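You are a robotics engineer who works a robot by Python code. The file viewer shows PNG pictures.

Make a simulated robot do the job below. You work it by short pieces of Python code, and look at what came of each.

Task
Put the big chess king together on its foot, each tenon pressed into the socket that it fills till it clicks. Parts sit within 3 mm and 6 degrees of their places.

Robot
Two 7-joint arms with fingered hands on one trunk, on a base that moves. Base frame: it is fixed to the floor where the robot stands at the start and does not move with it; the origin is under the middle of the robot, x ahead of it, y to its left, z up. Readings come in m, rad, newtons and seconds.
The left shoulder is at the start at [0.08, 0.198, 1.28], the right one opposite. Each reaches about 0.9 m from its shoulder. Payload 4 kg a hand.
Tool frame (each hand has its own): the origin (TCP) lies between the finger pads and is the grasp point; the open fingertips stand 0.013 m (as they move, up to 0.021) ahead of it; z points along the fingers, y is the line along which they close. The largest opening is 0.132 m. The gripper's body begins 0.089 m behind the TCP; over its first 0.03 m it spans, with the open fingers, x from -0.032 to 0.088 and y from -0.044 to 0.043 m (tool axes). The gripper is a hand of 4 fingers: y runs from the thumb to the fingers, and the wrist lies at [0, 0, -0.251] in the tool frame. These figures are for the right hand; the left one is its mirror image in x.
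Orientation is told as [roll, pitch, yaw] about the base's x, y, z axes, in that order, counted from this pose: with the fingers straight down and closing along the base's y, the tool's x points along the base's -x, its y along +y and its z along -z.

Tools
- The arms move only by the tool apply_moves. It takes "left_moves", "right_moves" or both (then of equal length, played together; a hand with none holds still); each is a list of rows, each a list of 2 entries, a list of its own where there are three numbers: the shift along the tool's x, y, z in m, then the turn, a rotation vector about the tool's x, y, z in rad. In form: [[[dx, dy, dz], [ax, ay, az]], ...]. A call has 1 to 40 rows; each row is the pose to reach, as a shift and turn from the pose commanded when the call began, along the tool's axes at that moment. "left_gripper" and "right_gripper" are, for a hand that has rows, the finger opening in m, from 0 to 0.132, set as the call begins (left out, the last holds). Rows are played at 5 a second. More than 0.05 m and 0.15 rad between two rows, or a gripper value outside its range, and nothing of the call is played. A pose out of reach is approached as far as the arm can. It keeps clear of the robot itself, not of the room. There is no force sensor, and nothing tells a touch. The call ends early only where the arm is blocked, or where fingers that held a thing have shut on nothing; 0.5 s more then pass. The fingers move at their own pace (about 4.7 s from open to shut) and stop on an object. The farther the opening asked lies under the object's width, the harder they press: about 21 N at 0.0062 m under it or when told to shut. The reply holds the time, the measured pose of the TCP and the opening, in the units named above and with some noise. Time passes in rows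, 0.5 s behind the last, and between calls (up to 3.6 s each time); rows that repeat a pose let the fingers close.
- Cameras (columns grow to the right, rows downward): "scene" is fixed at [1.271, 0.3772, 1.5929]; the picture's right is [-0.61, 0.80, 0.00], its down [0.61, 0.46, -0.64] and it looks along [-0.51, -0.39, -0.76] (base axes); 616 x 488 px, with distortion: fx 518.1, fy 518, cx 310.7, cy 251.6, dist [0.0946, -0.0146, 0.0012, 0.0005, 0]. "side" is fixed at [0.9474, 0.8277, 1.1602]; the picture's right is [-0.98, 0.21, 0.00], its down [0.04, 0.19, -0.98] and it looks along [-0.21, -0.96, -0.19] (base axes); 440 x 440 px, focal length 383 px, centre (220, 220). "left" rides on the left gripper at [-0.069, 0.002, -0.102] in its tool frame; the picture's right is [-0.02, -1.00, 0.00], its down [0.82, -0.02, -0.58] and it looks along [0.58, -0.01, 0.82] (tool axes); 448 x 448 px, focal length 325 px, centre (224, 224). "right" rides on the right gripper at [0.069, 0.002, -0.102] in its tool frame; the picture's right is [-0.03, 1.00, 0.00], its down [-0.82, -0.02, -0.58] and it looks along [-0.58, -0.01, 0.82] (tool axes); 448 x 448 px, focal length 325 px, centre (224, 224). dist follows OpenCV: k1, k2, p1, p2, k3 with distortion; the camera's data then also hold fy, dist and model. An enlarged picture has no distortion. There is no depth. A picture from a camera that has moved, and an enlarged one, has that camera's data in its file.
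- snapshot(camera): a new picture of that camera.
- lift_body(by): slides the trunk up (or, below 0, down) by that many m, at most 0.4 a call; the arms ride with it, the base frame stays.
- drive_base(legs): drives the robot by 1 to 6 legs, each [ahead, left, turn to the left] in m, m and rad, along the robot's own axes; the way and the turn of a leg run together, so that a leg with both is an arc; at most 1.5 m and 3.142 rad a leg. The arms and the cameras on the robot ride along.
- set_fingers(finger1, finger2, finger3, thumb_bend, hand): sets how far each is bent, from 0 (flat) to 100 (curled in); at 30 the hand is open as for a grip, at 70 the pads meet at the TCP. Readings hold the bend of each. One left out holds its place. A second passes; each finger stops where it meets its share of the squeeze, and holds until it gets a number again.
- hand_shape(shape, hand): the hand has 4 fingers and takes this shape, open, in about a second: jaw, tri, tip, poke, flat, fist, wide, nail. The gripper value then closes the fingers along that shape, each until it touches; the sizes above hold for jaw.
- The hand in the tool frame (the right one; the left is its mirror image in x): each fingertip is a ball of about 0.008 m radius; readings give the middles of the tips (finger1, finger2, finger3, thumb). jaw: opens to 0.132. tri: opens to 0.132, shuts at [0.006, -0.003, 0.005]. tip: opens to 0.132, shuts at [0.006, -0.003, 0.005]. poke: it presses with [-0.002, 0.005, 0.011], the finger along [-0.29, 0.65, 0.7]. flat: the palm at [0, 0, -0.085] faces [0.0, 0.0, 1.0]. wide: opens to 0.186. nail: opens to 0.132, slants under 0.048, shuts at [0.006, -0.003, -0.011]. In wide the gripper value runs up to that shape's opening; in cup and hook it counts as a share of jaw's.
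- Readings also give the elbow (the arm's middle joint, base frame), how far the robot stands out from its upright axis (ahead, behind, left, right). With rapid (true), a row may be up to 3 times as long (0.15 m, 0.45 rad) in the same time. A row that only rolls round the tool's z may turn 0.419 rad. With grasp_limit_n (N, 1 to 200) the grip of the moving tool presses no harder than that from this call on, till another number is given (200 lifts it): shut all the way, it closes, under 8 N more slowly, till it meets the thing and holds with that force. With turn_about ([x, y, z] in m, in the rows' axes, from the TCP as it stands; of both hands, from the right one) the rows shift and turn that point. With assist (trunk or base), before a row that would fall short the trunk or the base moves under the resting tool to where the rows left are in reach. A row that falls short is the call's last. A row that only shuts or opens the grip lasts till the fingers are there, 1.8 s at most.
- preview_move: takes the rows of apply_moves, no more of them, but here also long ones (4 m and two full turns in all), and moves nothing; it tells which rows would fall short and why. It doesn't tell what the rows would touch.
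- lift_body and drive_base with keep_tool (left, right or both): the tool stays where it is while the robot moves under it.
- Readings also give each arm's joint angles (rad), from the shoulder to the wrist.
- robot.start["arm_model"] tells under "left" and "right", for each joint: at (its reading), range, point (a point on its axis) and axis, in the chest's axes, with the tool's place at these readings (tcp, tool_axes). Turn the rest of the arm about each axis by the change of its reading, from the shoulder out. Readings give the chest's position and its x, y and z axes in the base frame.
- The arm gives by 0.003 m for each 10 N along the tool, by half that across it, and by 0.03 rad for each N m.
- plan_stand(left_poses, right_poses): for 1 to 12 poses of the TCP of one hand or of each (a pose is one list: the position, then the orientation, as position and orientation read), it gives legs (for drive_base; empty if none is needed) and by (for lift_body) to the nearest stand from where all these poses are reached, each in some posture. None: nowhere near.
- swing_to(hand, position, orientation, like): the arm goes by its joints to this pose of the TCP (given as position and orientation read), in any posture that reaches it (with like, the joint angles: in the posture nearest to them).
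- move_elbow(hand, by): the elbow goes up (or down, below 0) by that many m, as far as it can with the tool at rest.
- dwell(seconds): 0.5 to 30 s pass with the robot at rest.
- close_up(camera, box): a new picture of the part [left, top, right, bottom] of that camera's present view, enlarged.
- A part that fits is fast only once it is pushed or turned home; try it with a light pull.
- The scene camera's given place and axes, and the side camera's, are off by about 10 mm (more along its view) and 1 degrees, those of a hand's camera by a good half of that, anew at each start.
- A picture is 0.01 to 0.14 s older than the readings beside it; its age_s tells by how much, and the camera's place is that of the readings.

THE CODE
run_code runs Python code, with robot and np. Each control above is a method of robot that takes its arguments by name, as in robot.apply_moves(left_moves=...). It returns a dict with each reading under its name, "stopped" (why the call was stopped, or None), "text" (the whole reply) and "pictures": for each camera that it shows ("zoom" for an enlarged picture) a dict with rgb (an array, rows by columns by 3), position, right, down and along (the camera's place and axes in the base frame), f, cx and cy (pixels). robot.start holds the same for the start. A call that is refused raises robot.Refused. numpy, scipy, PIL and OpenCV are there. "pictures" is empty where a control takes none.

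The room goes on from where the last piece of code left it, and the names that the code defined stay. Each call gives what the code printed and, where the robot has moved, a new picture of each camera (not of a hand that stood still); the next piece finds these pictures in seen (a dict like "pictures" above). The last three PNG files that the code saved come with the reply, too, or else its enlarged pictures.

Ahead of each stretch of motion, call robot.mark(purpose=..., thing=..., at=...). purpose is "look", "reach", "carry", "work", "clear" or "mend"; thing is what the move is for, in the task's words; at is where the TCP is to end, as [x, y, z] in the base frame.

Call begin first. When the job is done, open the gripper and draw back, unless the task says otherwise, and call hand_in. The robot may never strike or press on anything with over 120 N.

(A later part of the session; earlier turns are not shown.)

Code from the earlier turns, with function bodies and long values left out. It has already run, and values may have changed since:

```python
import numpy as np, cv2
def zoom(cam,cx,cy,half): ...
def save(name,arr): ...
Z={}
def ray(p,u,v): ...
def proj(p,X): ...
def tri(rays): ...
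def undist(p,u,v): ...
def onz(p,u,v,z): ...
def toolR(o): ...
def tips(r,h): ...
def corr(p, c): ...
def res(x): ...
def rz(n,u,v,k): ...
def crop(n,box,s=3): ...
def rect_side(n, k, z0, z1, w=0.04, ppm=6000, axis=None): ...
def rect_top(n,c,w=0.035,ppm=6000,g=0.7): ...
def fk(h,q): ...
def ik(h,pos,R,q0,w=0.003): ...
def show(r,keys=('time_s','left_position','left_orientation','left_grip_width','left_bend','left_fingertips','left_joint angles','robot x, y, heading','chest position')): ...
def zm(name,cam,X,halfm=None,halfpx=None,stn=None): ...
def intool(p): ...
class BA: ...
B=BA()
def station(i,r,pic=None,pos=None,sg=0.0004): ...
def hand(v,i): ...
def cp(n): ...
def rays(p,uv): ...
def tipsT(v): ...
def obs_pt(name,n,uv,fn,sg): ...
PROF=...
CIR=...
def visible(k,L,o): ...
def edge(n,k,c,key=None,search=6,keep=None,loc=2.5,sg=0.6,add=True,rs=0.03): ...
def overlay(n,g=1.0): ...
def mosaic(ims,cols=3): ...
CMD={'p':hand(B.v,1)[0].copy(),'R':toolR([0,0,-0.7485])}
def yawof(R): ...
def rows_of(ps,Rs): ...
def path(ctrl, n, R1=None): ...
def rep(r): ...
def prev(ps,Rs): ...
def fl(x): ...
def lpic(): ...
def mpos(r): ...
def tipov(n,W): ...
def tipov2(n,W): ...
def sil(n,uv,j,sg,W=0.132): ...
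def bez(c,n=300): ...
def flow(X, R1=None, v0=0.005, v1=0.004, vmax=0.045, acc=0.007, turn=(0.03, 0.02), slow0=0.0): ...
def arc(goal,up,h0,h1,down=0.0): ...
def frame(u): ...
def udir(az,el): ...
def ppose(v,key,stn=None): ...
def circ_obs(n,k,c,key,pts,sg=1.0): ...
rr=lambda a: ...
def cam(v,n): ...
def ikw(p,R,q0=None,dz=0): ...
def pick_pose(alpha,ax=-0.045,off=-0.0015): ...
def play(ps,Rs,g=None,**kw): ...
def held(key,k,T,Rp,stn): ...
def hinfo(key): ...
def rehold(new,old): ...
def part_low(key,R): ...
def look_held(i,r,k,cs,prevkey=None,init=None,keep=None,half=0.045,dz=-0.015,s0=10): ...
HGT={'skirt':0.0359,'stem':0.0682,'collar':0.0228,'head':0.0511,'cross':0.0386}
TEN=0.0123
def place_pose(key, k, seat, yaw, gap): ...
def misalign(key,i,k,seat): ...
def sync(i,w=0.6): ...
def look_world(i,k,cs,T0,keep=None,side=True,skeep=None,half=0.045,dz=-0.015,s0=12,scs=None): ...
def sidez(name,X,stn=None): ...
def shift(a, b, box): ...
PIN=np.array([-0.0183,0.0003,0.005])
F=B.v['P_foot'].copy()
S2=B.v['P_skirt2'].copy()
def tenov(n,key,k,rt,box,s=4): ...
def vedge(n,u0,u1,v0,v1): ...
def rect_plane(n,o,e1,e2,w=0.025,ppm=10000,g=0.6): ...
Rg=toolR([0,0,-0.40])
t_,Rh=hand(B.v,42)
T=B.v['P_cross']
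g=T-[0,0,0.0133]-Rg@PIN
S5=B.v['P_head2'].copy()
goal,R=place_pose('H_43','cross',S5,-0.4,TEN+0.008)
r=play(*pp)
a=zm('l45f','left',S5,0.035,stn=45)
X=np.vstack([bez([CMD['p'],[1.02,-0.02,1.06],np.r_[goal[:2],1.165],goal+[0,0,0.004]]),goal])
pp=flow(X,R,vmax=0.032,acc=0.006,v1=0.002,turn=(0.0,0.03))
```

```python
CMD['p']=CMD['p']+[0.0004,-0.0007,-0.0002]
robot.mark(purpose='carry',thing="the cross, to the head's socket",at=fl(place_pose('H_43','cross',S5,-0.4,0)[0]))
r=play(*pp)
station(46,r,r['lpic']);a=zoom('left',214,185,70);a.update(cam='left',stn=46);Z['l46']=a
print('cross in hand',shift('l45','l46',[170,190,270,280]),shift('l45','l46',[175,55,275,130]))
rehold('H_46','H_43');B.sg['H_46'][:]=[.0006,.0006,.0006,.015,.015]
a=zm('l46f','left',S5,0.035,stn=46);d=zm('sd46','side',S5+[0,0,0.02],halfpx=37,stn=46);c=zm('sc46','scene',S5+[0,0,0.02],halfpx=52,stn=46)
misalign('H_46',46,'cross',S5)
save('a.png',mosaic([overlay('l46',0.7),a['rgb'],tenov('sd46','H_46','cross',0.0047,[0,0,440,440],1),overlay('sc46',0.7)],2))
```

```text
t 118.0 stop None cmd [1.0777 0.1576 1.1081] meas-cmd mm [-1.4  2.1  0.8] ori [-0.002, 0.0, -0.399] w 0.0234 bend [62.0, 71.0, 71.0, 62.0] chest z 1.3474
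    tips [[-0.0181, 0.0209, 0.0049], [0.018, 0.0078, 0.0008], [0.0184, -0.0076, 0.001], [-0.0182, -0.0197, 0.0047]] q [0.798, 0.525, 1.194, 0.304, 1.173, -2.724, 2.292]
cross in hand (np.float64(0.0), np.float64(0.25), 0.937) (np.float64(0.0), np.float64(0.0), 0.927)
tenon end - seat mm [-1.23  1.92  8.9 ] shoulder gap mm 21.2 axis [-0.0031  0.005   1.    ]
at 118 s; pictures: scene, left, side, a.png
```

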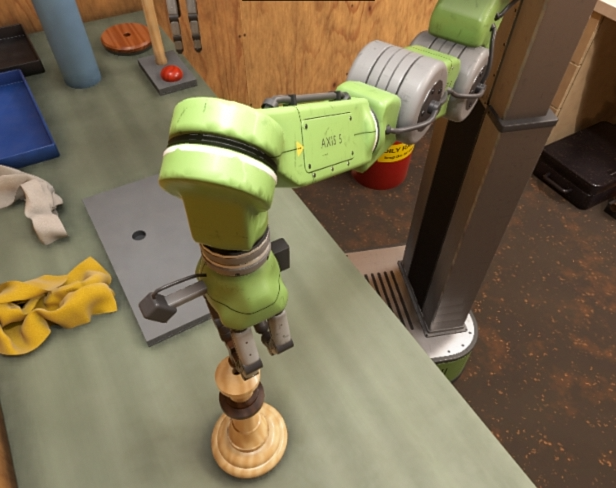

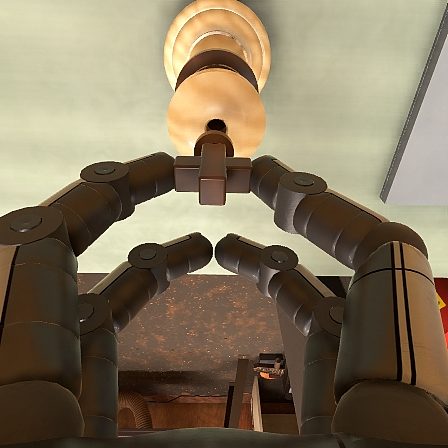

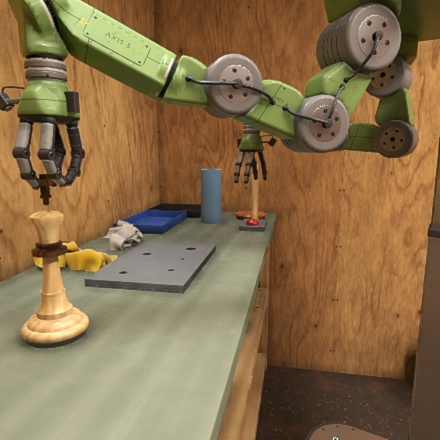

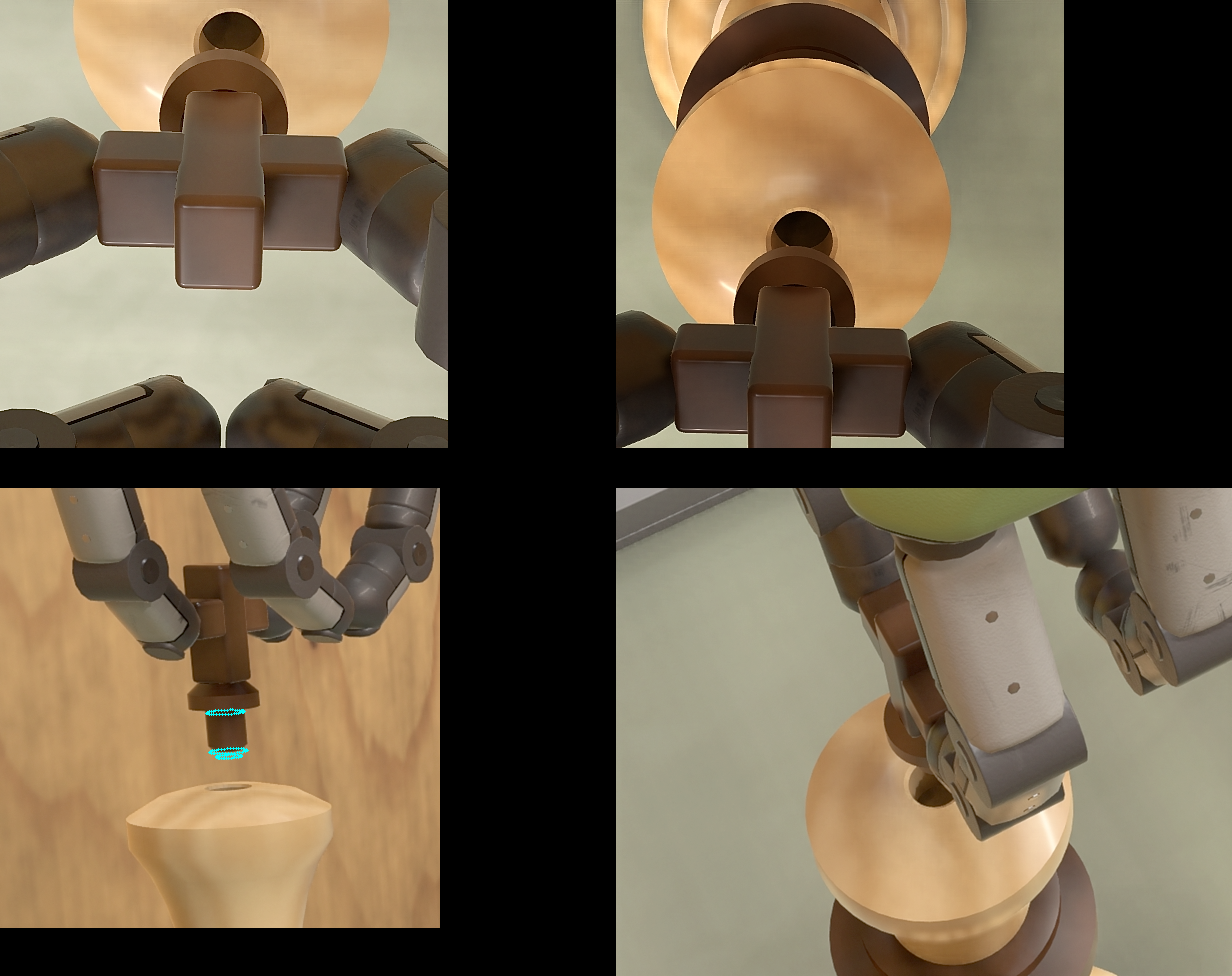

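```python
obs_pt('l46_c','l46',(219.3,245.5),lambda v:ppose(v,'H_46',46)[0],1.5)
circ_obs('l46','cross','fl','H_46',[(224,59),(159.3,115),(288.3,115)]);circ_obs('l46','cross','bot','H_46',[(224,49.2)])
for s_ in [6,1]:
    edge('l46f','head','rim','P_head2',search=s_,rs=0,keep=lambda u,v:v<305)
    edge('sd46','cross','bot','H_46',search=min(s_,5),rs=0)
    edge('sc46','cross','bot','H_46',search=min(s_,5),rs=0,keep=lambda u,v:u<305)
    B.solve(2)
B.resid(1.3);B.rep('stn46','c_cross');hinfo('H_46');HGT['cross']=-B.v['c_cross_bot'][1];S5=B.v['P_head2'].copy();e=misalign('H_46',46,'cross',S5);print('est-cmd',(1000*(hand(B.v,46)[0]-CMD['p'])).round(2))
print(proj(cp('sd46'),ppose(B.v,'H_46',46)[0]),proj(cp('sd46'),S5))
save('a.png',mosaic([overlay('l46f'),tenov('sd46','H_46','cross',0.0047,[160,190,300,320]),overlay('sc46',0.7)]))
```

```text
{'l2_fa_sil0': 1.6, 'sd14|skirt|fl': 1.5, 'l46f|head|rim': 1.7, 'sd46|cross|bot': 2.2, 'sc46|cross|bot': 2.3}
c_cross_fl [ 0.0091 -0.0342] +- [0.1 0.3]
c_cross_bot [ 0.0089 -0.0387] +- [0.1 0.2]
stn46 [-0.0002 -0.0003  0.     -0.      0.0001 -0.    ] +- [0.2 0.2 0.3 0.7 0.7 0.7]
H_46 top in tool mm [-17.6    0.78  -7.71] axis in tool [ 0.0119  0.0058 -0.9999] sd [0.3 0.2 0.4 5.4 6.2]
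tenon end - seat mm [-1.4   1.41  8.69] shoulder gap mm 20.99 axis [-0.0084  0.0109  0.9999]
est-cmd [-1.58  1.85  0.83]
[[215.54614473  83.56150167]] [[228.52627891 299.6253418 ]]
at 118 s; pictures: a.png
```

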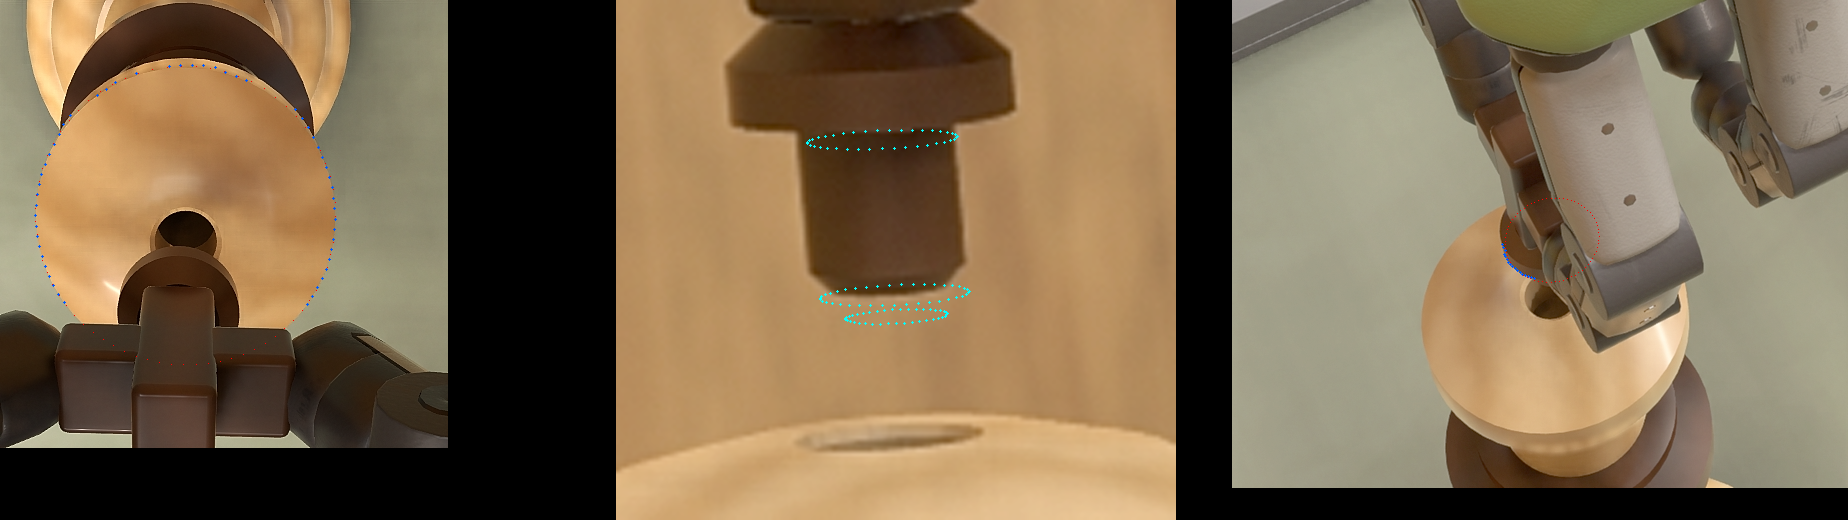

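```python
for k in ['sd46|cross|bot','sc46|cross|bot','l46f|head|rim']: B.f.pop(k)
B.sg['H_46'][:]=[.001,.001,.001,.02,.02];B.sg['stn46'][:3]=0.0007
obs_pt('sd46_b','sd46',(224.1,219.8),lambda v:ppose(v,'H_46',46)[0]+ppose(v,'H_46',46)[1][:,2]*v['c_cross_bot'][1],0.6)
obs_pt('l46f_h','l46f',(187,240),lambda v:v['P_head2'],1.0)
circ_obs('l46f','head','rim','P_head2',[(36,215),(335,218),(188,68)],0.8)
B.solve(3)
edge('l46f','head','rim','P_head2',search=1,rs=0,keep=lambda u,v:(v<305)&((v>135)|(v<75)),loc=2);B.solve(2)
B.resid(1.3);B.rep('stn46','c_cross');hinfo('H_46');HGT['cross']=-B.v['c_cross_bot'][1];S5=B.v['P_head2'].copy();e=misalign('H_46',46,'cross',S5);print('est-cmd',(1000*(hand(B.v,46)[0]-CMD['p'])).round(2))
print(proj(cp('sd46'),ppose(B.v,'H_46',46)[0]))
save('a.png',mosaic([overlay('l46f'),tenov('sd46','H_46','cross',0.0047,[160,190,300,320]),tenov('sd46','H_46','cross',0.0047,[160,60,300,190])]))
```

```text
{'l2_fa_sil0': 1.6, 'sd14|skirt|fl': 1.5, 'l46f_h': 1.9}
c_cross_fl [ 0.0091 -0.0342] +- [0.1 0.4]
c_cross_bot [ 0.0089 -0.0386] +- [0.1 0.2]
stn46 [-0.     -0.0003  0.0005 -0.0001  0.     -0.    ] +- [0.2 0.2 0.4 0.7 0.7 0.7]
H_46 top in tool mm [-18.     0.73  -8.43] axis in tool [ 0.0061  0.0019 -1.    ] sd [0.3 0.2 0.5 5.8 6.8]
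tenon end - seat mm [-1.    1.42 10.18] shoulder gap mm 22.48 axis [-0.0046  0.0052  1.    ]
est-cmd [-1.41  1.78  1.35]
[[212.9954243   78.47269879]]
at 118 s; pictures: a.png
```

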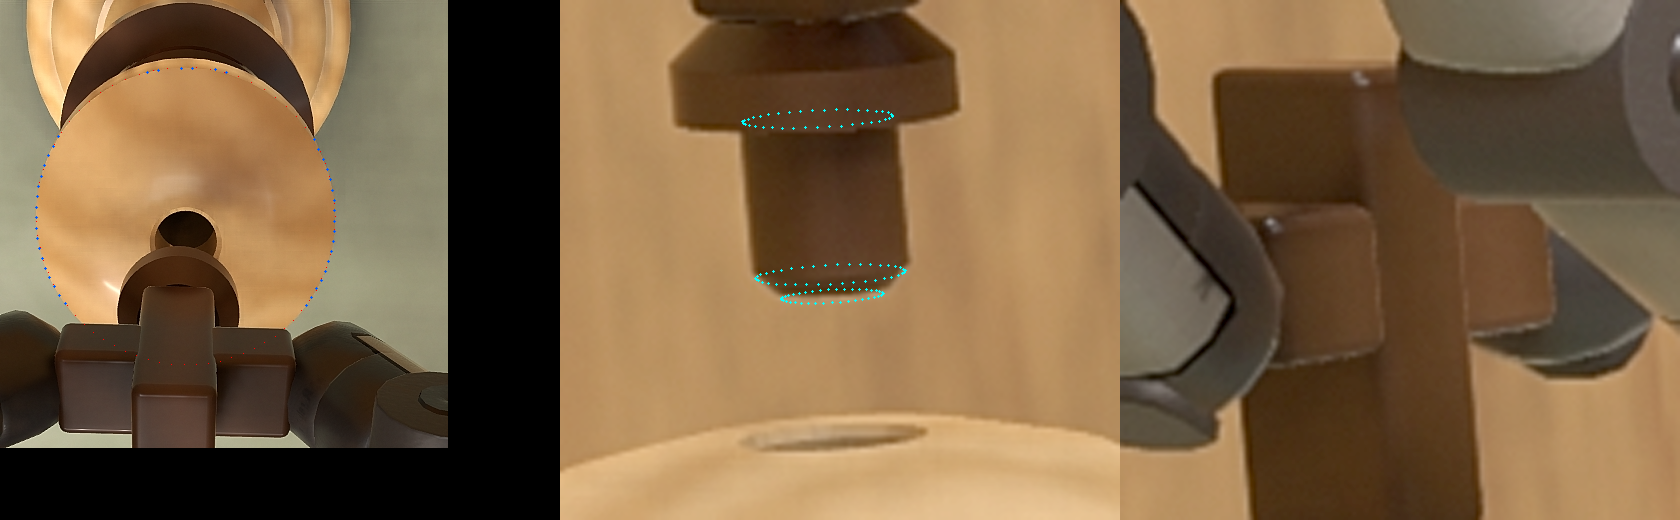

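```python
sync(46,0.85)
p_,R=place_pose('H_46','cross',S5,-0.4,0)
r=play([p_+[0,0,g] for g in [0.0195,0.0165,0.0138,0.011,0.0075,0.004,0.002]],[R]*7)
zm('sd47','side',S5+[0,0,0.02],halfpx=37);a=zoom('left',214,185,70);Z['l47']=a
s1,s2=shift('l46','l47',[170,190,270,280]),shift('l46','l47',[175,60,275,130]);print('cross in hand',s1,s2)
save('a.png',mosaic([Z['sd47']['rgb'],a['rgb']]))
e=mpos(r)-CMD['p'];assert e[2]<0.0025 and abs(s1[1])<8 and s1[2]>0.6
robot.mark(purpose='work',thing="the cross's tenon, pressed into the head's socket",at=fl(p_))
r=play([p_+[0,0,g] for g in [0.002,0.001,-0.001,-0.003,-0.005,-0.006]],[R]*6,g=0.012,grasp_limit_n=16)
zm('sd48','side',S5+[0,0,0.02],halfpx=37);b=zoom('left',214,185,70);Z['l48']=b
print('cross',shift('sd47','sd48',[195,245,262,285]))
save('a.png',mosaic([crop('sd47',[110,120,350,340],2.5),crop('sd48',[110,120,350,340],2.5),a['rgb'],b['rgb']],2))
```

```text
t 119.7 stop None cmd [1.0775 0.1577 1.0891] meas-cmd mm [ 0.7 -1.7  0.2] ori [0.004, 0.009, -0.4] w 0.0234 bend [62.0, 71.0, 71.0, 62.0] chest z 1.3474
    tips [[-0.0181, 0.0209, 0.0049], [0.018, 0.0078, 0.0008], [0.0184, -0.0076, 0.001], [-0.0182, -0.0197, 0.0047]] q [0.789, 0.504, 1.155, 0.333, 1.107, -2.658, 2.241]
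cross in hand (np.float64(0.25), np.float64(0.0), 0.973) (np.float64(-1.0), np.float64(2.25), 0.755)
t 121.3 stop None cmd [1.0775 0.1577 1.0811] meas-cmd mm [ 0.  -0.8  4.2] ori [0.001, 0.002, -0.402] w 0.0212 bend [63.0, 72.0, 72.0, 63.0] chest z 1.3468
    tips [[-0.018, 0.0203, 0.0042], [0.0179, 0.0056, 0.0003], [0.0185, -0.0057, -0.0005], [-0.0176, -0.0184, 0.0054]] q [0.791, 0.492, 1.145, 0.354, 1.093, -2.641, 2.224]
cross (np.float64(1.0), np.float64(10.75), 0.983)
at 121 s; pictures: scene, left, side, a.png
```

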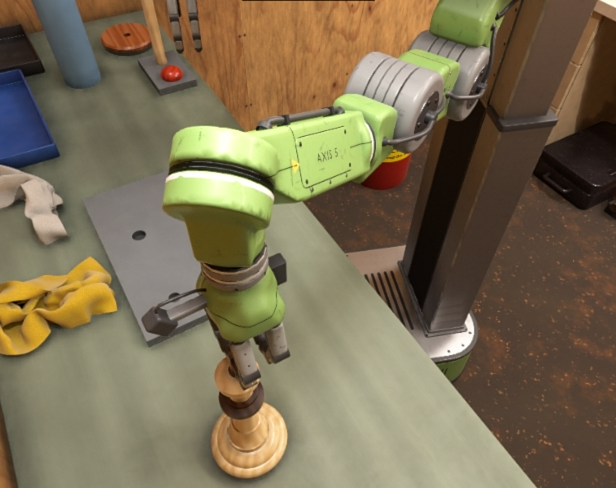

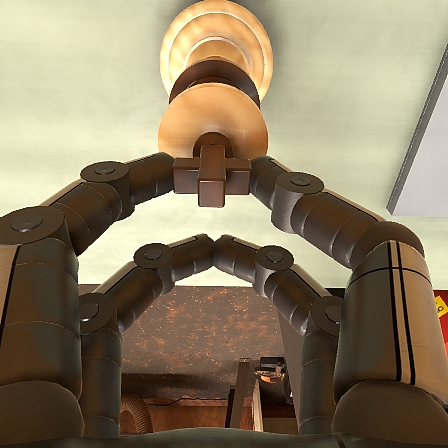

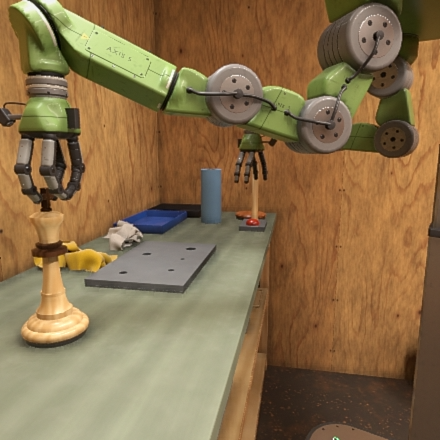

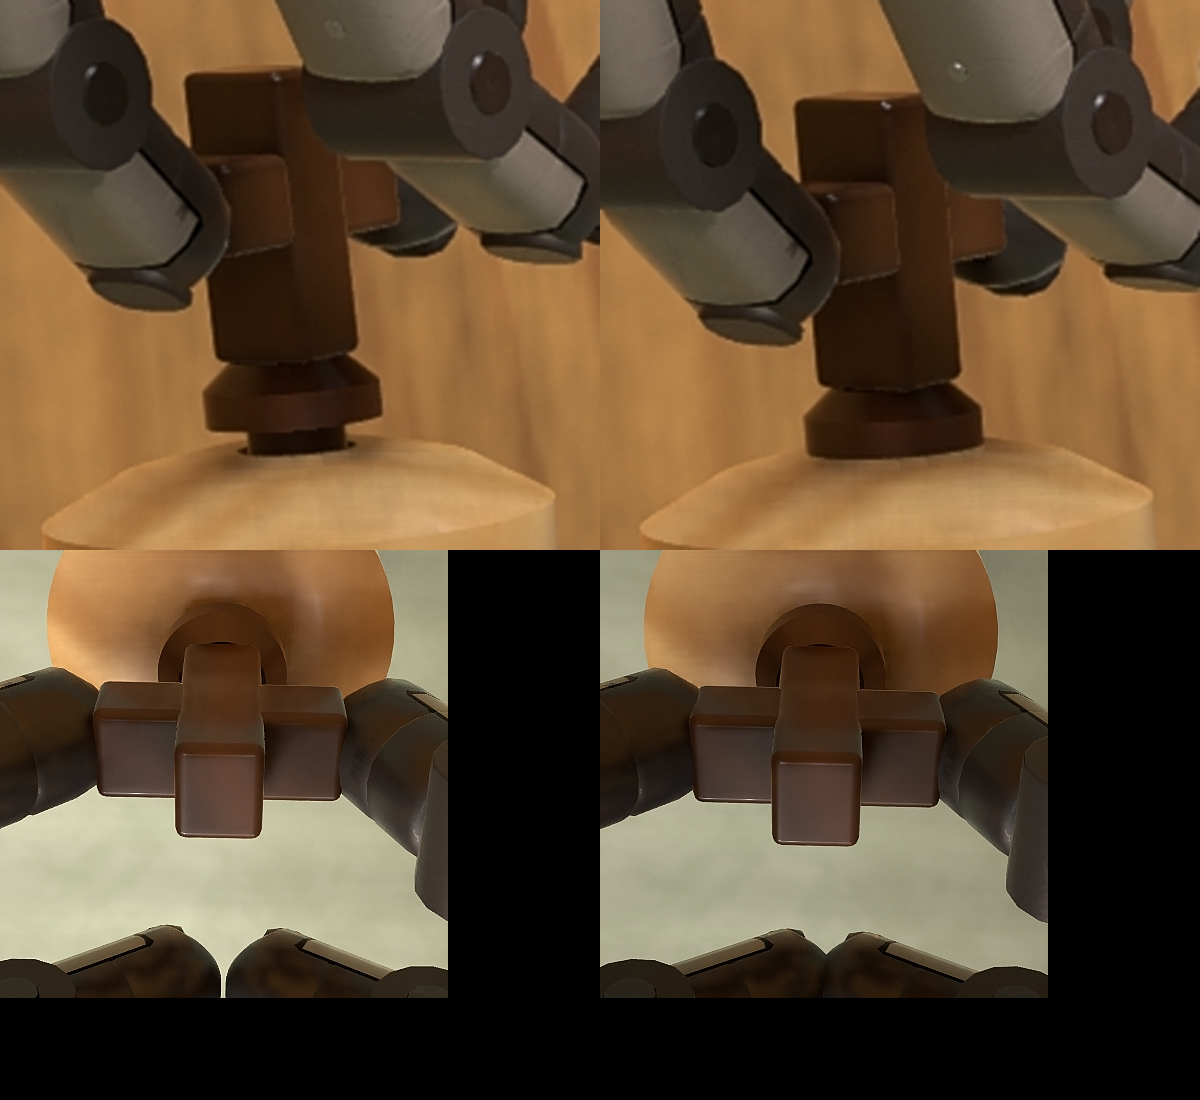

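```python
robot.mark(purpose='work',thing='the cross, a light pull to check that it holds',at=fl(p_+[0,0,0.001]))
r=play([p_+[0,0,g] for g in [-0.0035,-0.001,0.0012]],[R]*3)
zm('sd49','side',S5+[0,0,0.02],halfpx=37)
print('cross',shift('sd48','sd49',[195,255,262,292]),'head',shift('sd48','sd49',[125,310,335,360]),'hand',shift('sd48','sd49',[100,130,180,200]))
save('a.png',mosaic([crop('sd48',[110,120,350,340],2.5),crop('sd49',[110,120,350,340],2.5)],2))
```

```text
t 122.4 stop None cmd [1.0775 0.1577 1.0883] meas-cmd mm [ 0.3 -0.9 -1.7] ori [0.001, 0.011, -0.401] w 0.0211 bend [62.0, 72.0, 72.0, 63.0] chest z 1.347
    tips [[-0.0177, 0.0211, 0.0048], [0.0179, 0.0056, 0.0003], [0.0185, -0.0057, -0.0005], [-0.0176, -0.0184, 0.0054]] q [0.789, 0.499, 1.159, 0.33, 1.1, -2.649, 2.234]
cross (np.float64(0.0), np.float64(-0.5), 0.997) head (np.float64(0.0), np.float64(-0.5), 0.988) hand (np.float64(-0.75), np.float64(-5.25), 0.996)
at 122 s; pictures: scene, side, a.png
```

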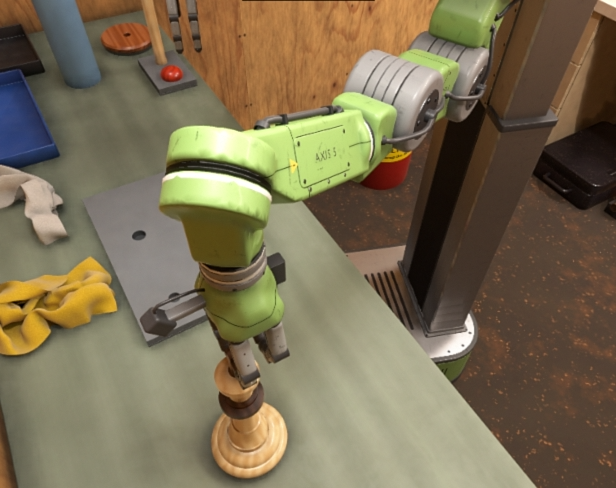

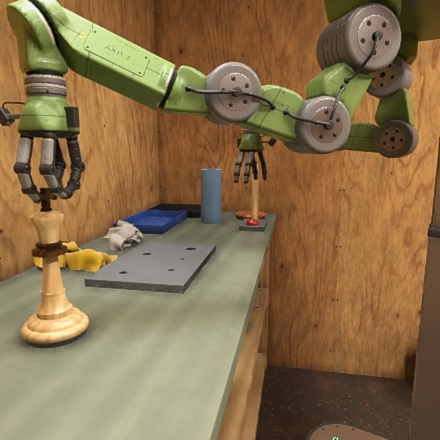

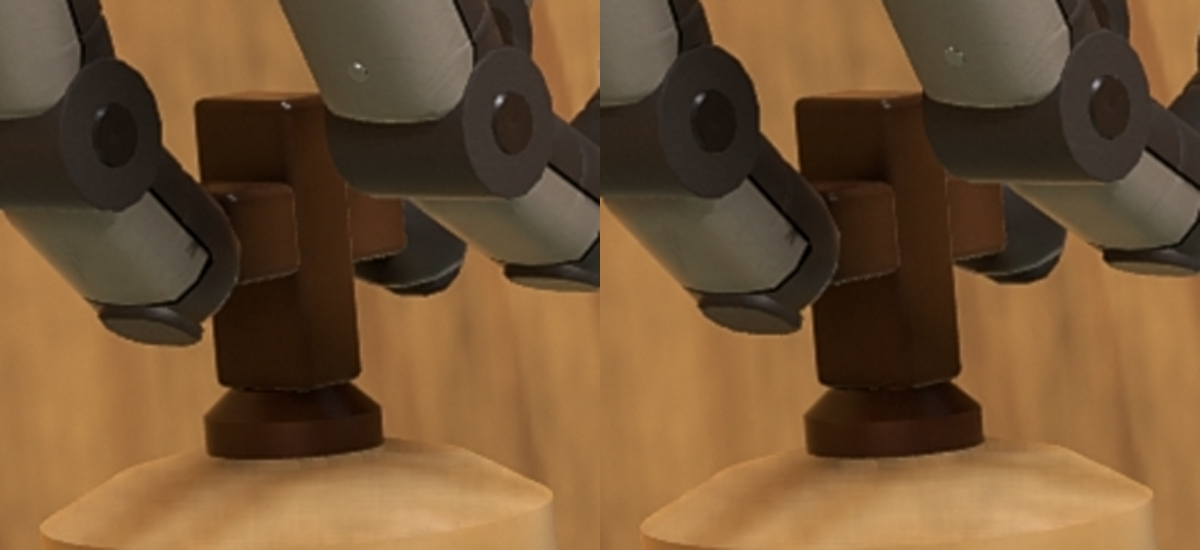

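```python
end=np.array([1.025,0.0,1.125])
robot.mark(purpose='clear',thing='the finished chess king',at=fl(end))
r=play([p_+[0,0,-0.001]]*2,[R]*2,g=0.085)
assert r['left_grip_width']>0.032
X=np.vstack([CMD['p'],bez([CMD['p']+[0,0,0.025],np.r_[CMD['p'][:2],1.15],[1.055,0.08,1.135],end])])
pp=flow(X,None,vmax=0.03,acc=0.007);pv=robot.preview_move(left_moves=rows_of(*pp))['text'];print(np.round(pp[0],3),pv);assert 'every row is in reach' in pv
r=play(*pp)
F=B.v['P_foot']
a=zm('sdF','side',F+[0,0,0.09],halfpx=90);b=zm('scF','scene',F+[0,0,0.1],halfpx=95)
zm('sdF2','side',S5+[0,0,0.02],halfpx=37);zm('sdF3','side',S2+[0,0,0.03],halfpx=40);zm('sdF4','side',F+[0,0,0.015],halfpx=40)
print('cross',shift('sd48','sdF2',[195,265,262,300]),'stem',shift('sd25','sdF3',[160,262,300,322]),'skirt',shift('sd20','sdF4',[125,215,330,310]))
save('a.png',mosaic([cv2.resize(a['rgb'],(488,488)),b['rgb']]));save('b.png',mosaic([Z[n]['rgb'] for n in ['sdF2','sdF3','sdF4']]))
```

```text
t 123.3 stop None cmd [1.0775 0.1577 1.0861] meas-cmd mm [-0.3 -1.1 -1. ] ori [0.001, 0.011, -0.401] w 0.0296 bend [59.0, 70.0, 69.0, 60.0] chest z 1.3471
    tips [[-0.0177, 0.0261, 0.0055], [0.0175, 0.0111, 0.0008], [0.0178, -0.0121, 0.001], [-0.0178, -0.0252, 0.0055]] q [0.789, 0.497, 1.155, 0.335, 1.098, -2.646, 2.231]
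Traceback (most recent call last):
  File "code66", line 5, in <module>
    assert r['left_grip_width']>0.032
           ^^^^^^^^^^^^^^^^^^^^^^^^^^
AssertionError
at 124 s; pictures: scene, left, side
```

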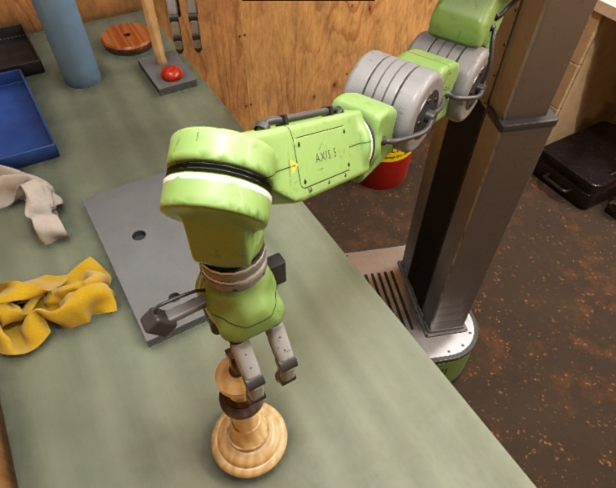

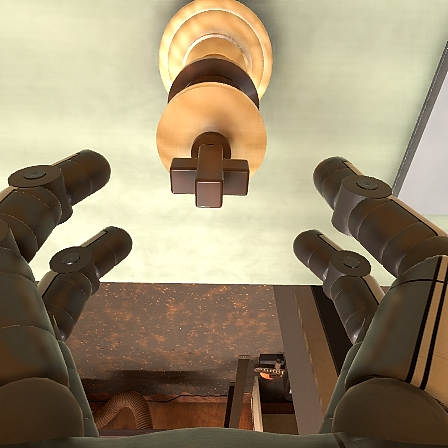

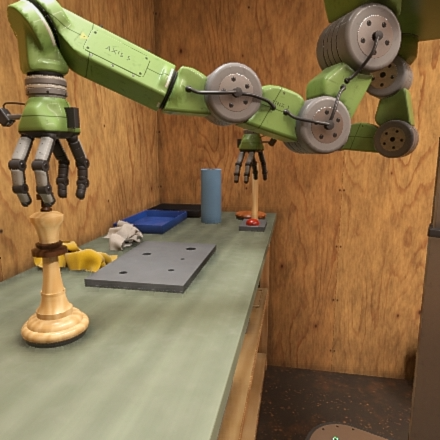

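```python
X=np.vstack([CMD['p'],bez([CMD['p']+[0,0,0.025],np.r_[CMD['p'][:2],1.15],[1.055,0.08,1.135],end])])
pp=flow(X,None,vmax=0.03,acc=0.007);pv=robot.preview_move(left_moves=rows_of(*pp))['text'];print(np.round(pp[0],3),pv)
if 'every row is in reach' not in pv:
    end=np.array([1.03,-0.01,1.11]);X=np.vstack([CMD['p'],bez([CMD['p']+[0,0,0.025],np.r_[CMD['p'][:2],1.14],[1.06,0.08,1.125],end])])
    pp=flow(X,None,vmax=0.03,acc=0.007);pv=robot.preview_move(left_moves=rows_of(*pp))['text'];print(np.round(pp[0],3),pv)
assert 'every row is in reach' in pv
robot.mark(purpose='clear',thing='the finished chess king',at=fl(end))
r=play(*pp)
F=B.v['P_foot']
a=zm('sdF','side',F+[0,0,0.09],halfpx=90);b=zm('scF','scene',F+[0,0,0.1],halfpx=95)
zm('sdF2','side',S5+[0,0,0.02],halfpx=37);zm('sdF3','side',S2+[0,0,0.03],halfpx=40);zm('sdF4','side',F+[0,0,0.015],halfpx=40)
print('cross',shift('sd48','sdF2',[195,265,262,300]),'stem',shift('sd25','sdF3',[160,262,300,322]),'skirt',shift('sd20','sdF4',[125,215,330,310]))
print({k:(1000*(B.v[k]-F)).round(1).tolist() for k in ['P_skirt2','P_stem2','P_collar2','P_head2']})
save('a.png',mosaic([cv2.resize(a['rgb'],(488,488)),b['rgb']]));save('b.png',mosaic([Z[n]['rgb'] for n in ['sdF2','sdF3','sdF4']]))
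```

```text
[[1.078 0.158 1.091]
 [1.078 0.158 1.103]
 [1.077 0.156 1.121]
 [1.071 0.136 1.134]
 [1.062 0.108 1.136]
 [1.053 0.08  1.135]
 [1.044 0.053 1.132]
 [1.036 0.03  1.129]
 [1.03  0.014 1.127]
 [1.026 0.004 1.125]
 [1.025 0.    1.125]] every row is in reach
left fingertips at the last pose, as now bent (base frame): [[1.061, 0.038, 1.119], [1.027, 0.048, 1.119], [0.991, -0.037, 1.118], [1.023, -0.053, 1.118]]
t 127.0 stop None cmd [1.025 0.    1.125] meas-cmd mm [ 0.9 -0.1 -2. ] ori [0.001, 0.011, -0.401] w 0.0848 bend [44.0, 44.0, 44.0, 44.0] chest z 1.3412
    tips [[-0.0173, 0.0507, 0.0049], [0.0191, 0.0497, 0.0054], [0.0179, -0.0495, 0.0065], [-0.0193, -0.0497, 0.006]] q [0.478, 0.408, 1.496, 0.112, 1.175, -2.733, 2.616]
cross (np.float64(-1.75), np.float64(-12.0), 0.346) stem (np.float64(-0.25), np.float64(-0.25), 0.974) skirt (np.float64(0.0), np.float64(0.0), 0.967)
{'P_skirt2': [0.1, 0.0, 36.2], 'P_stem2': [0.1, -0.0, 104.4], 'P_collar2': [0.0, -0.1, 127.2], 'P_head2': [0.0, -0.1, 178.4]}
at 127 s; pictures: scene, left, side, a.png, b.png
```

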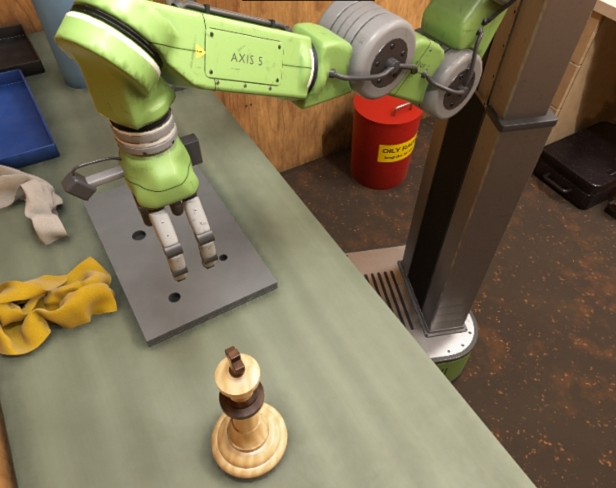

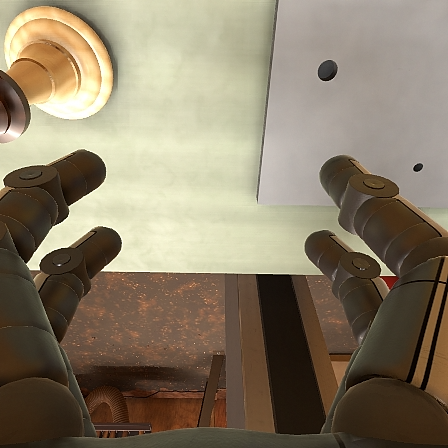

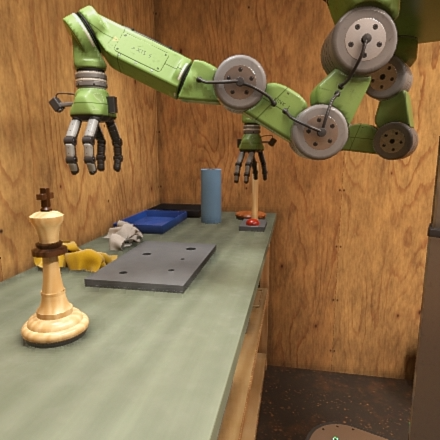

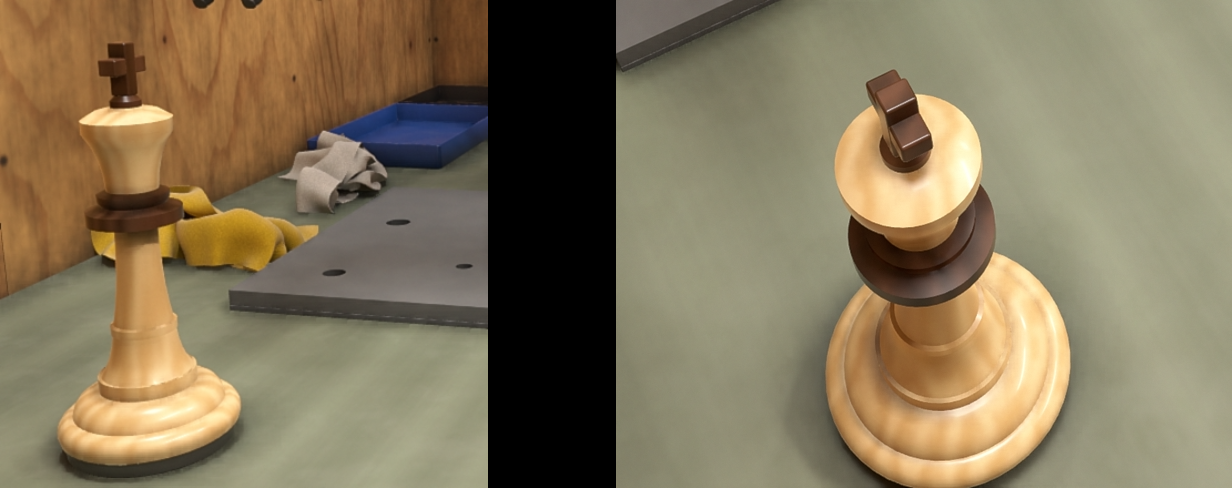

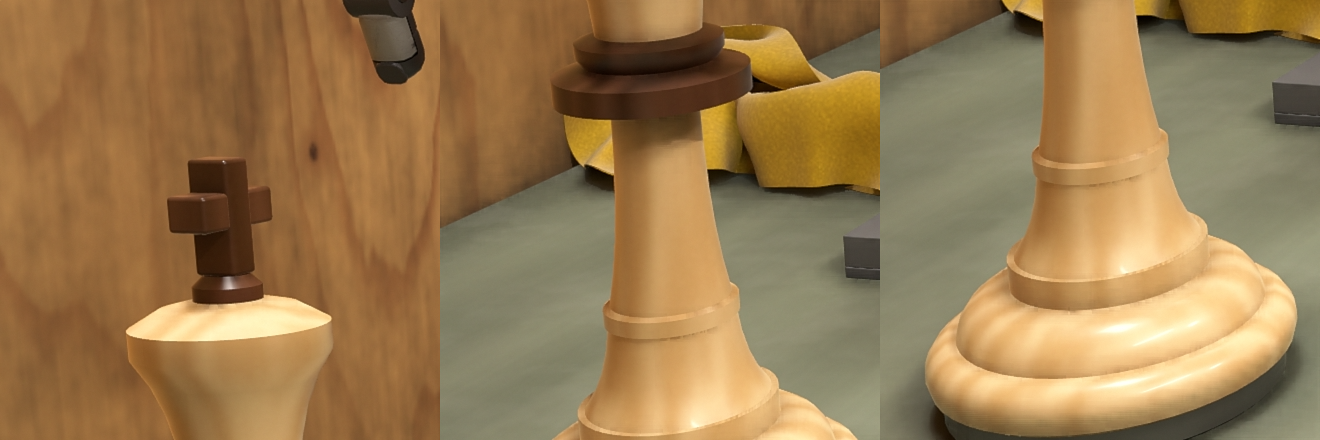

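Request:
hand_in()

```text
Handed in.
```

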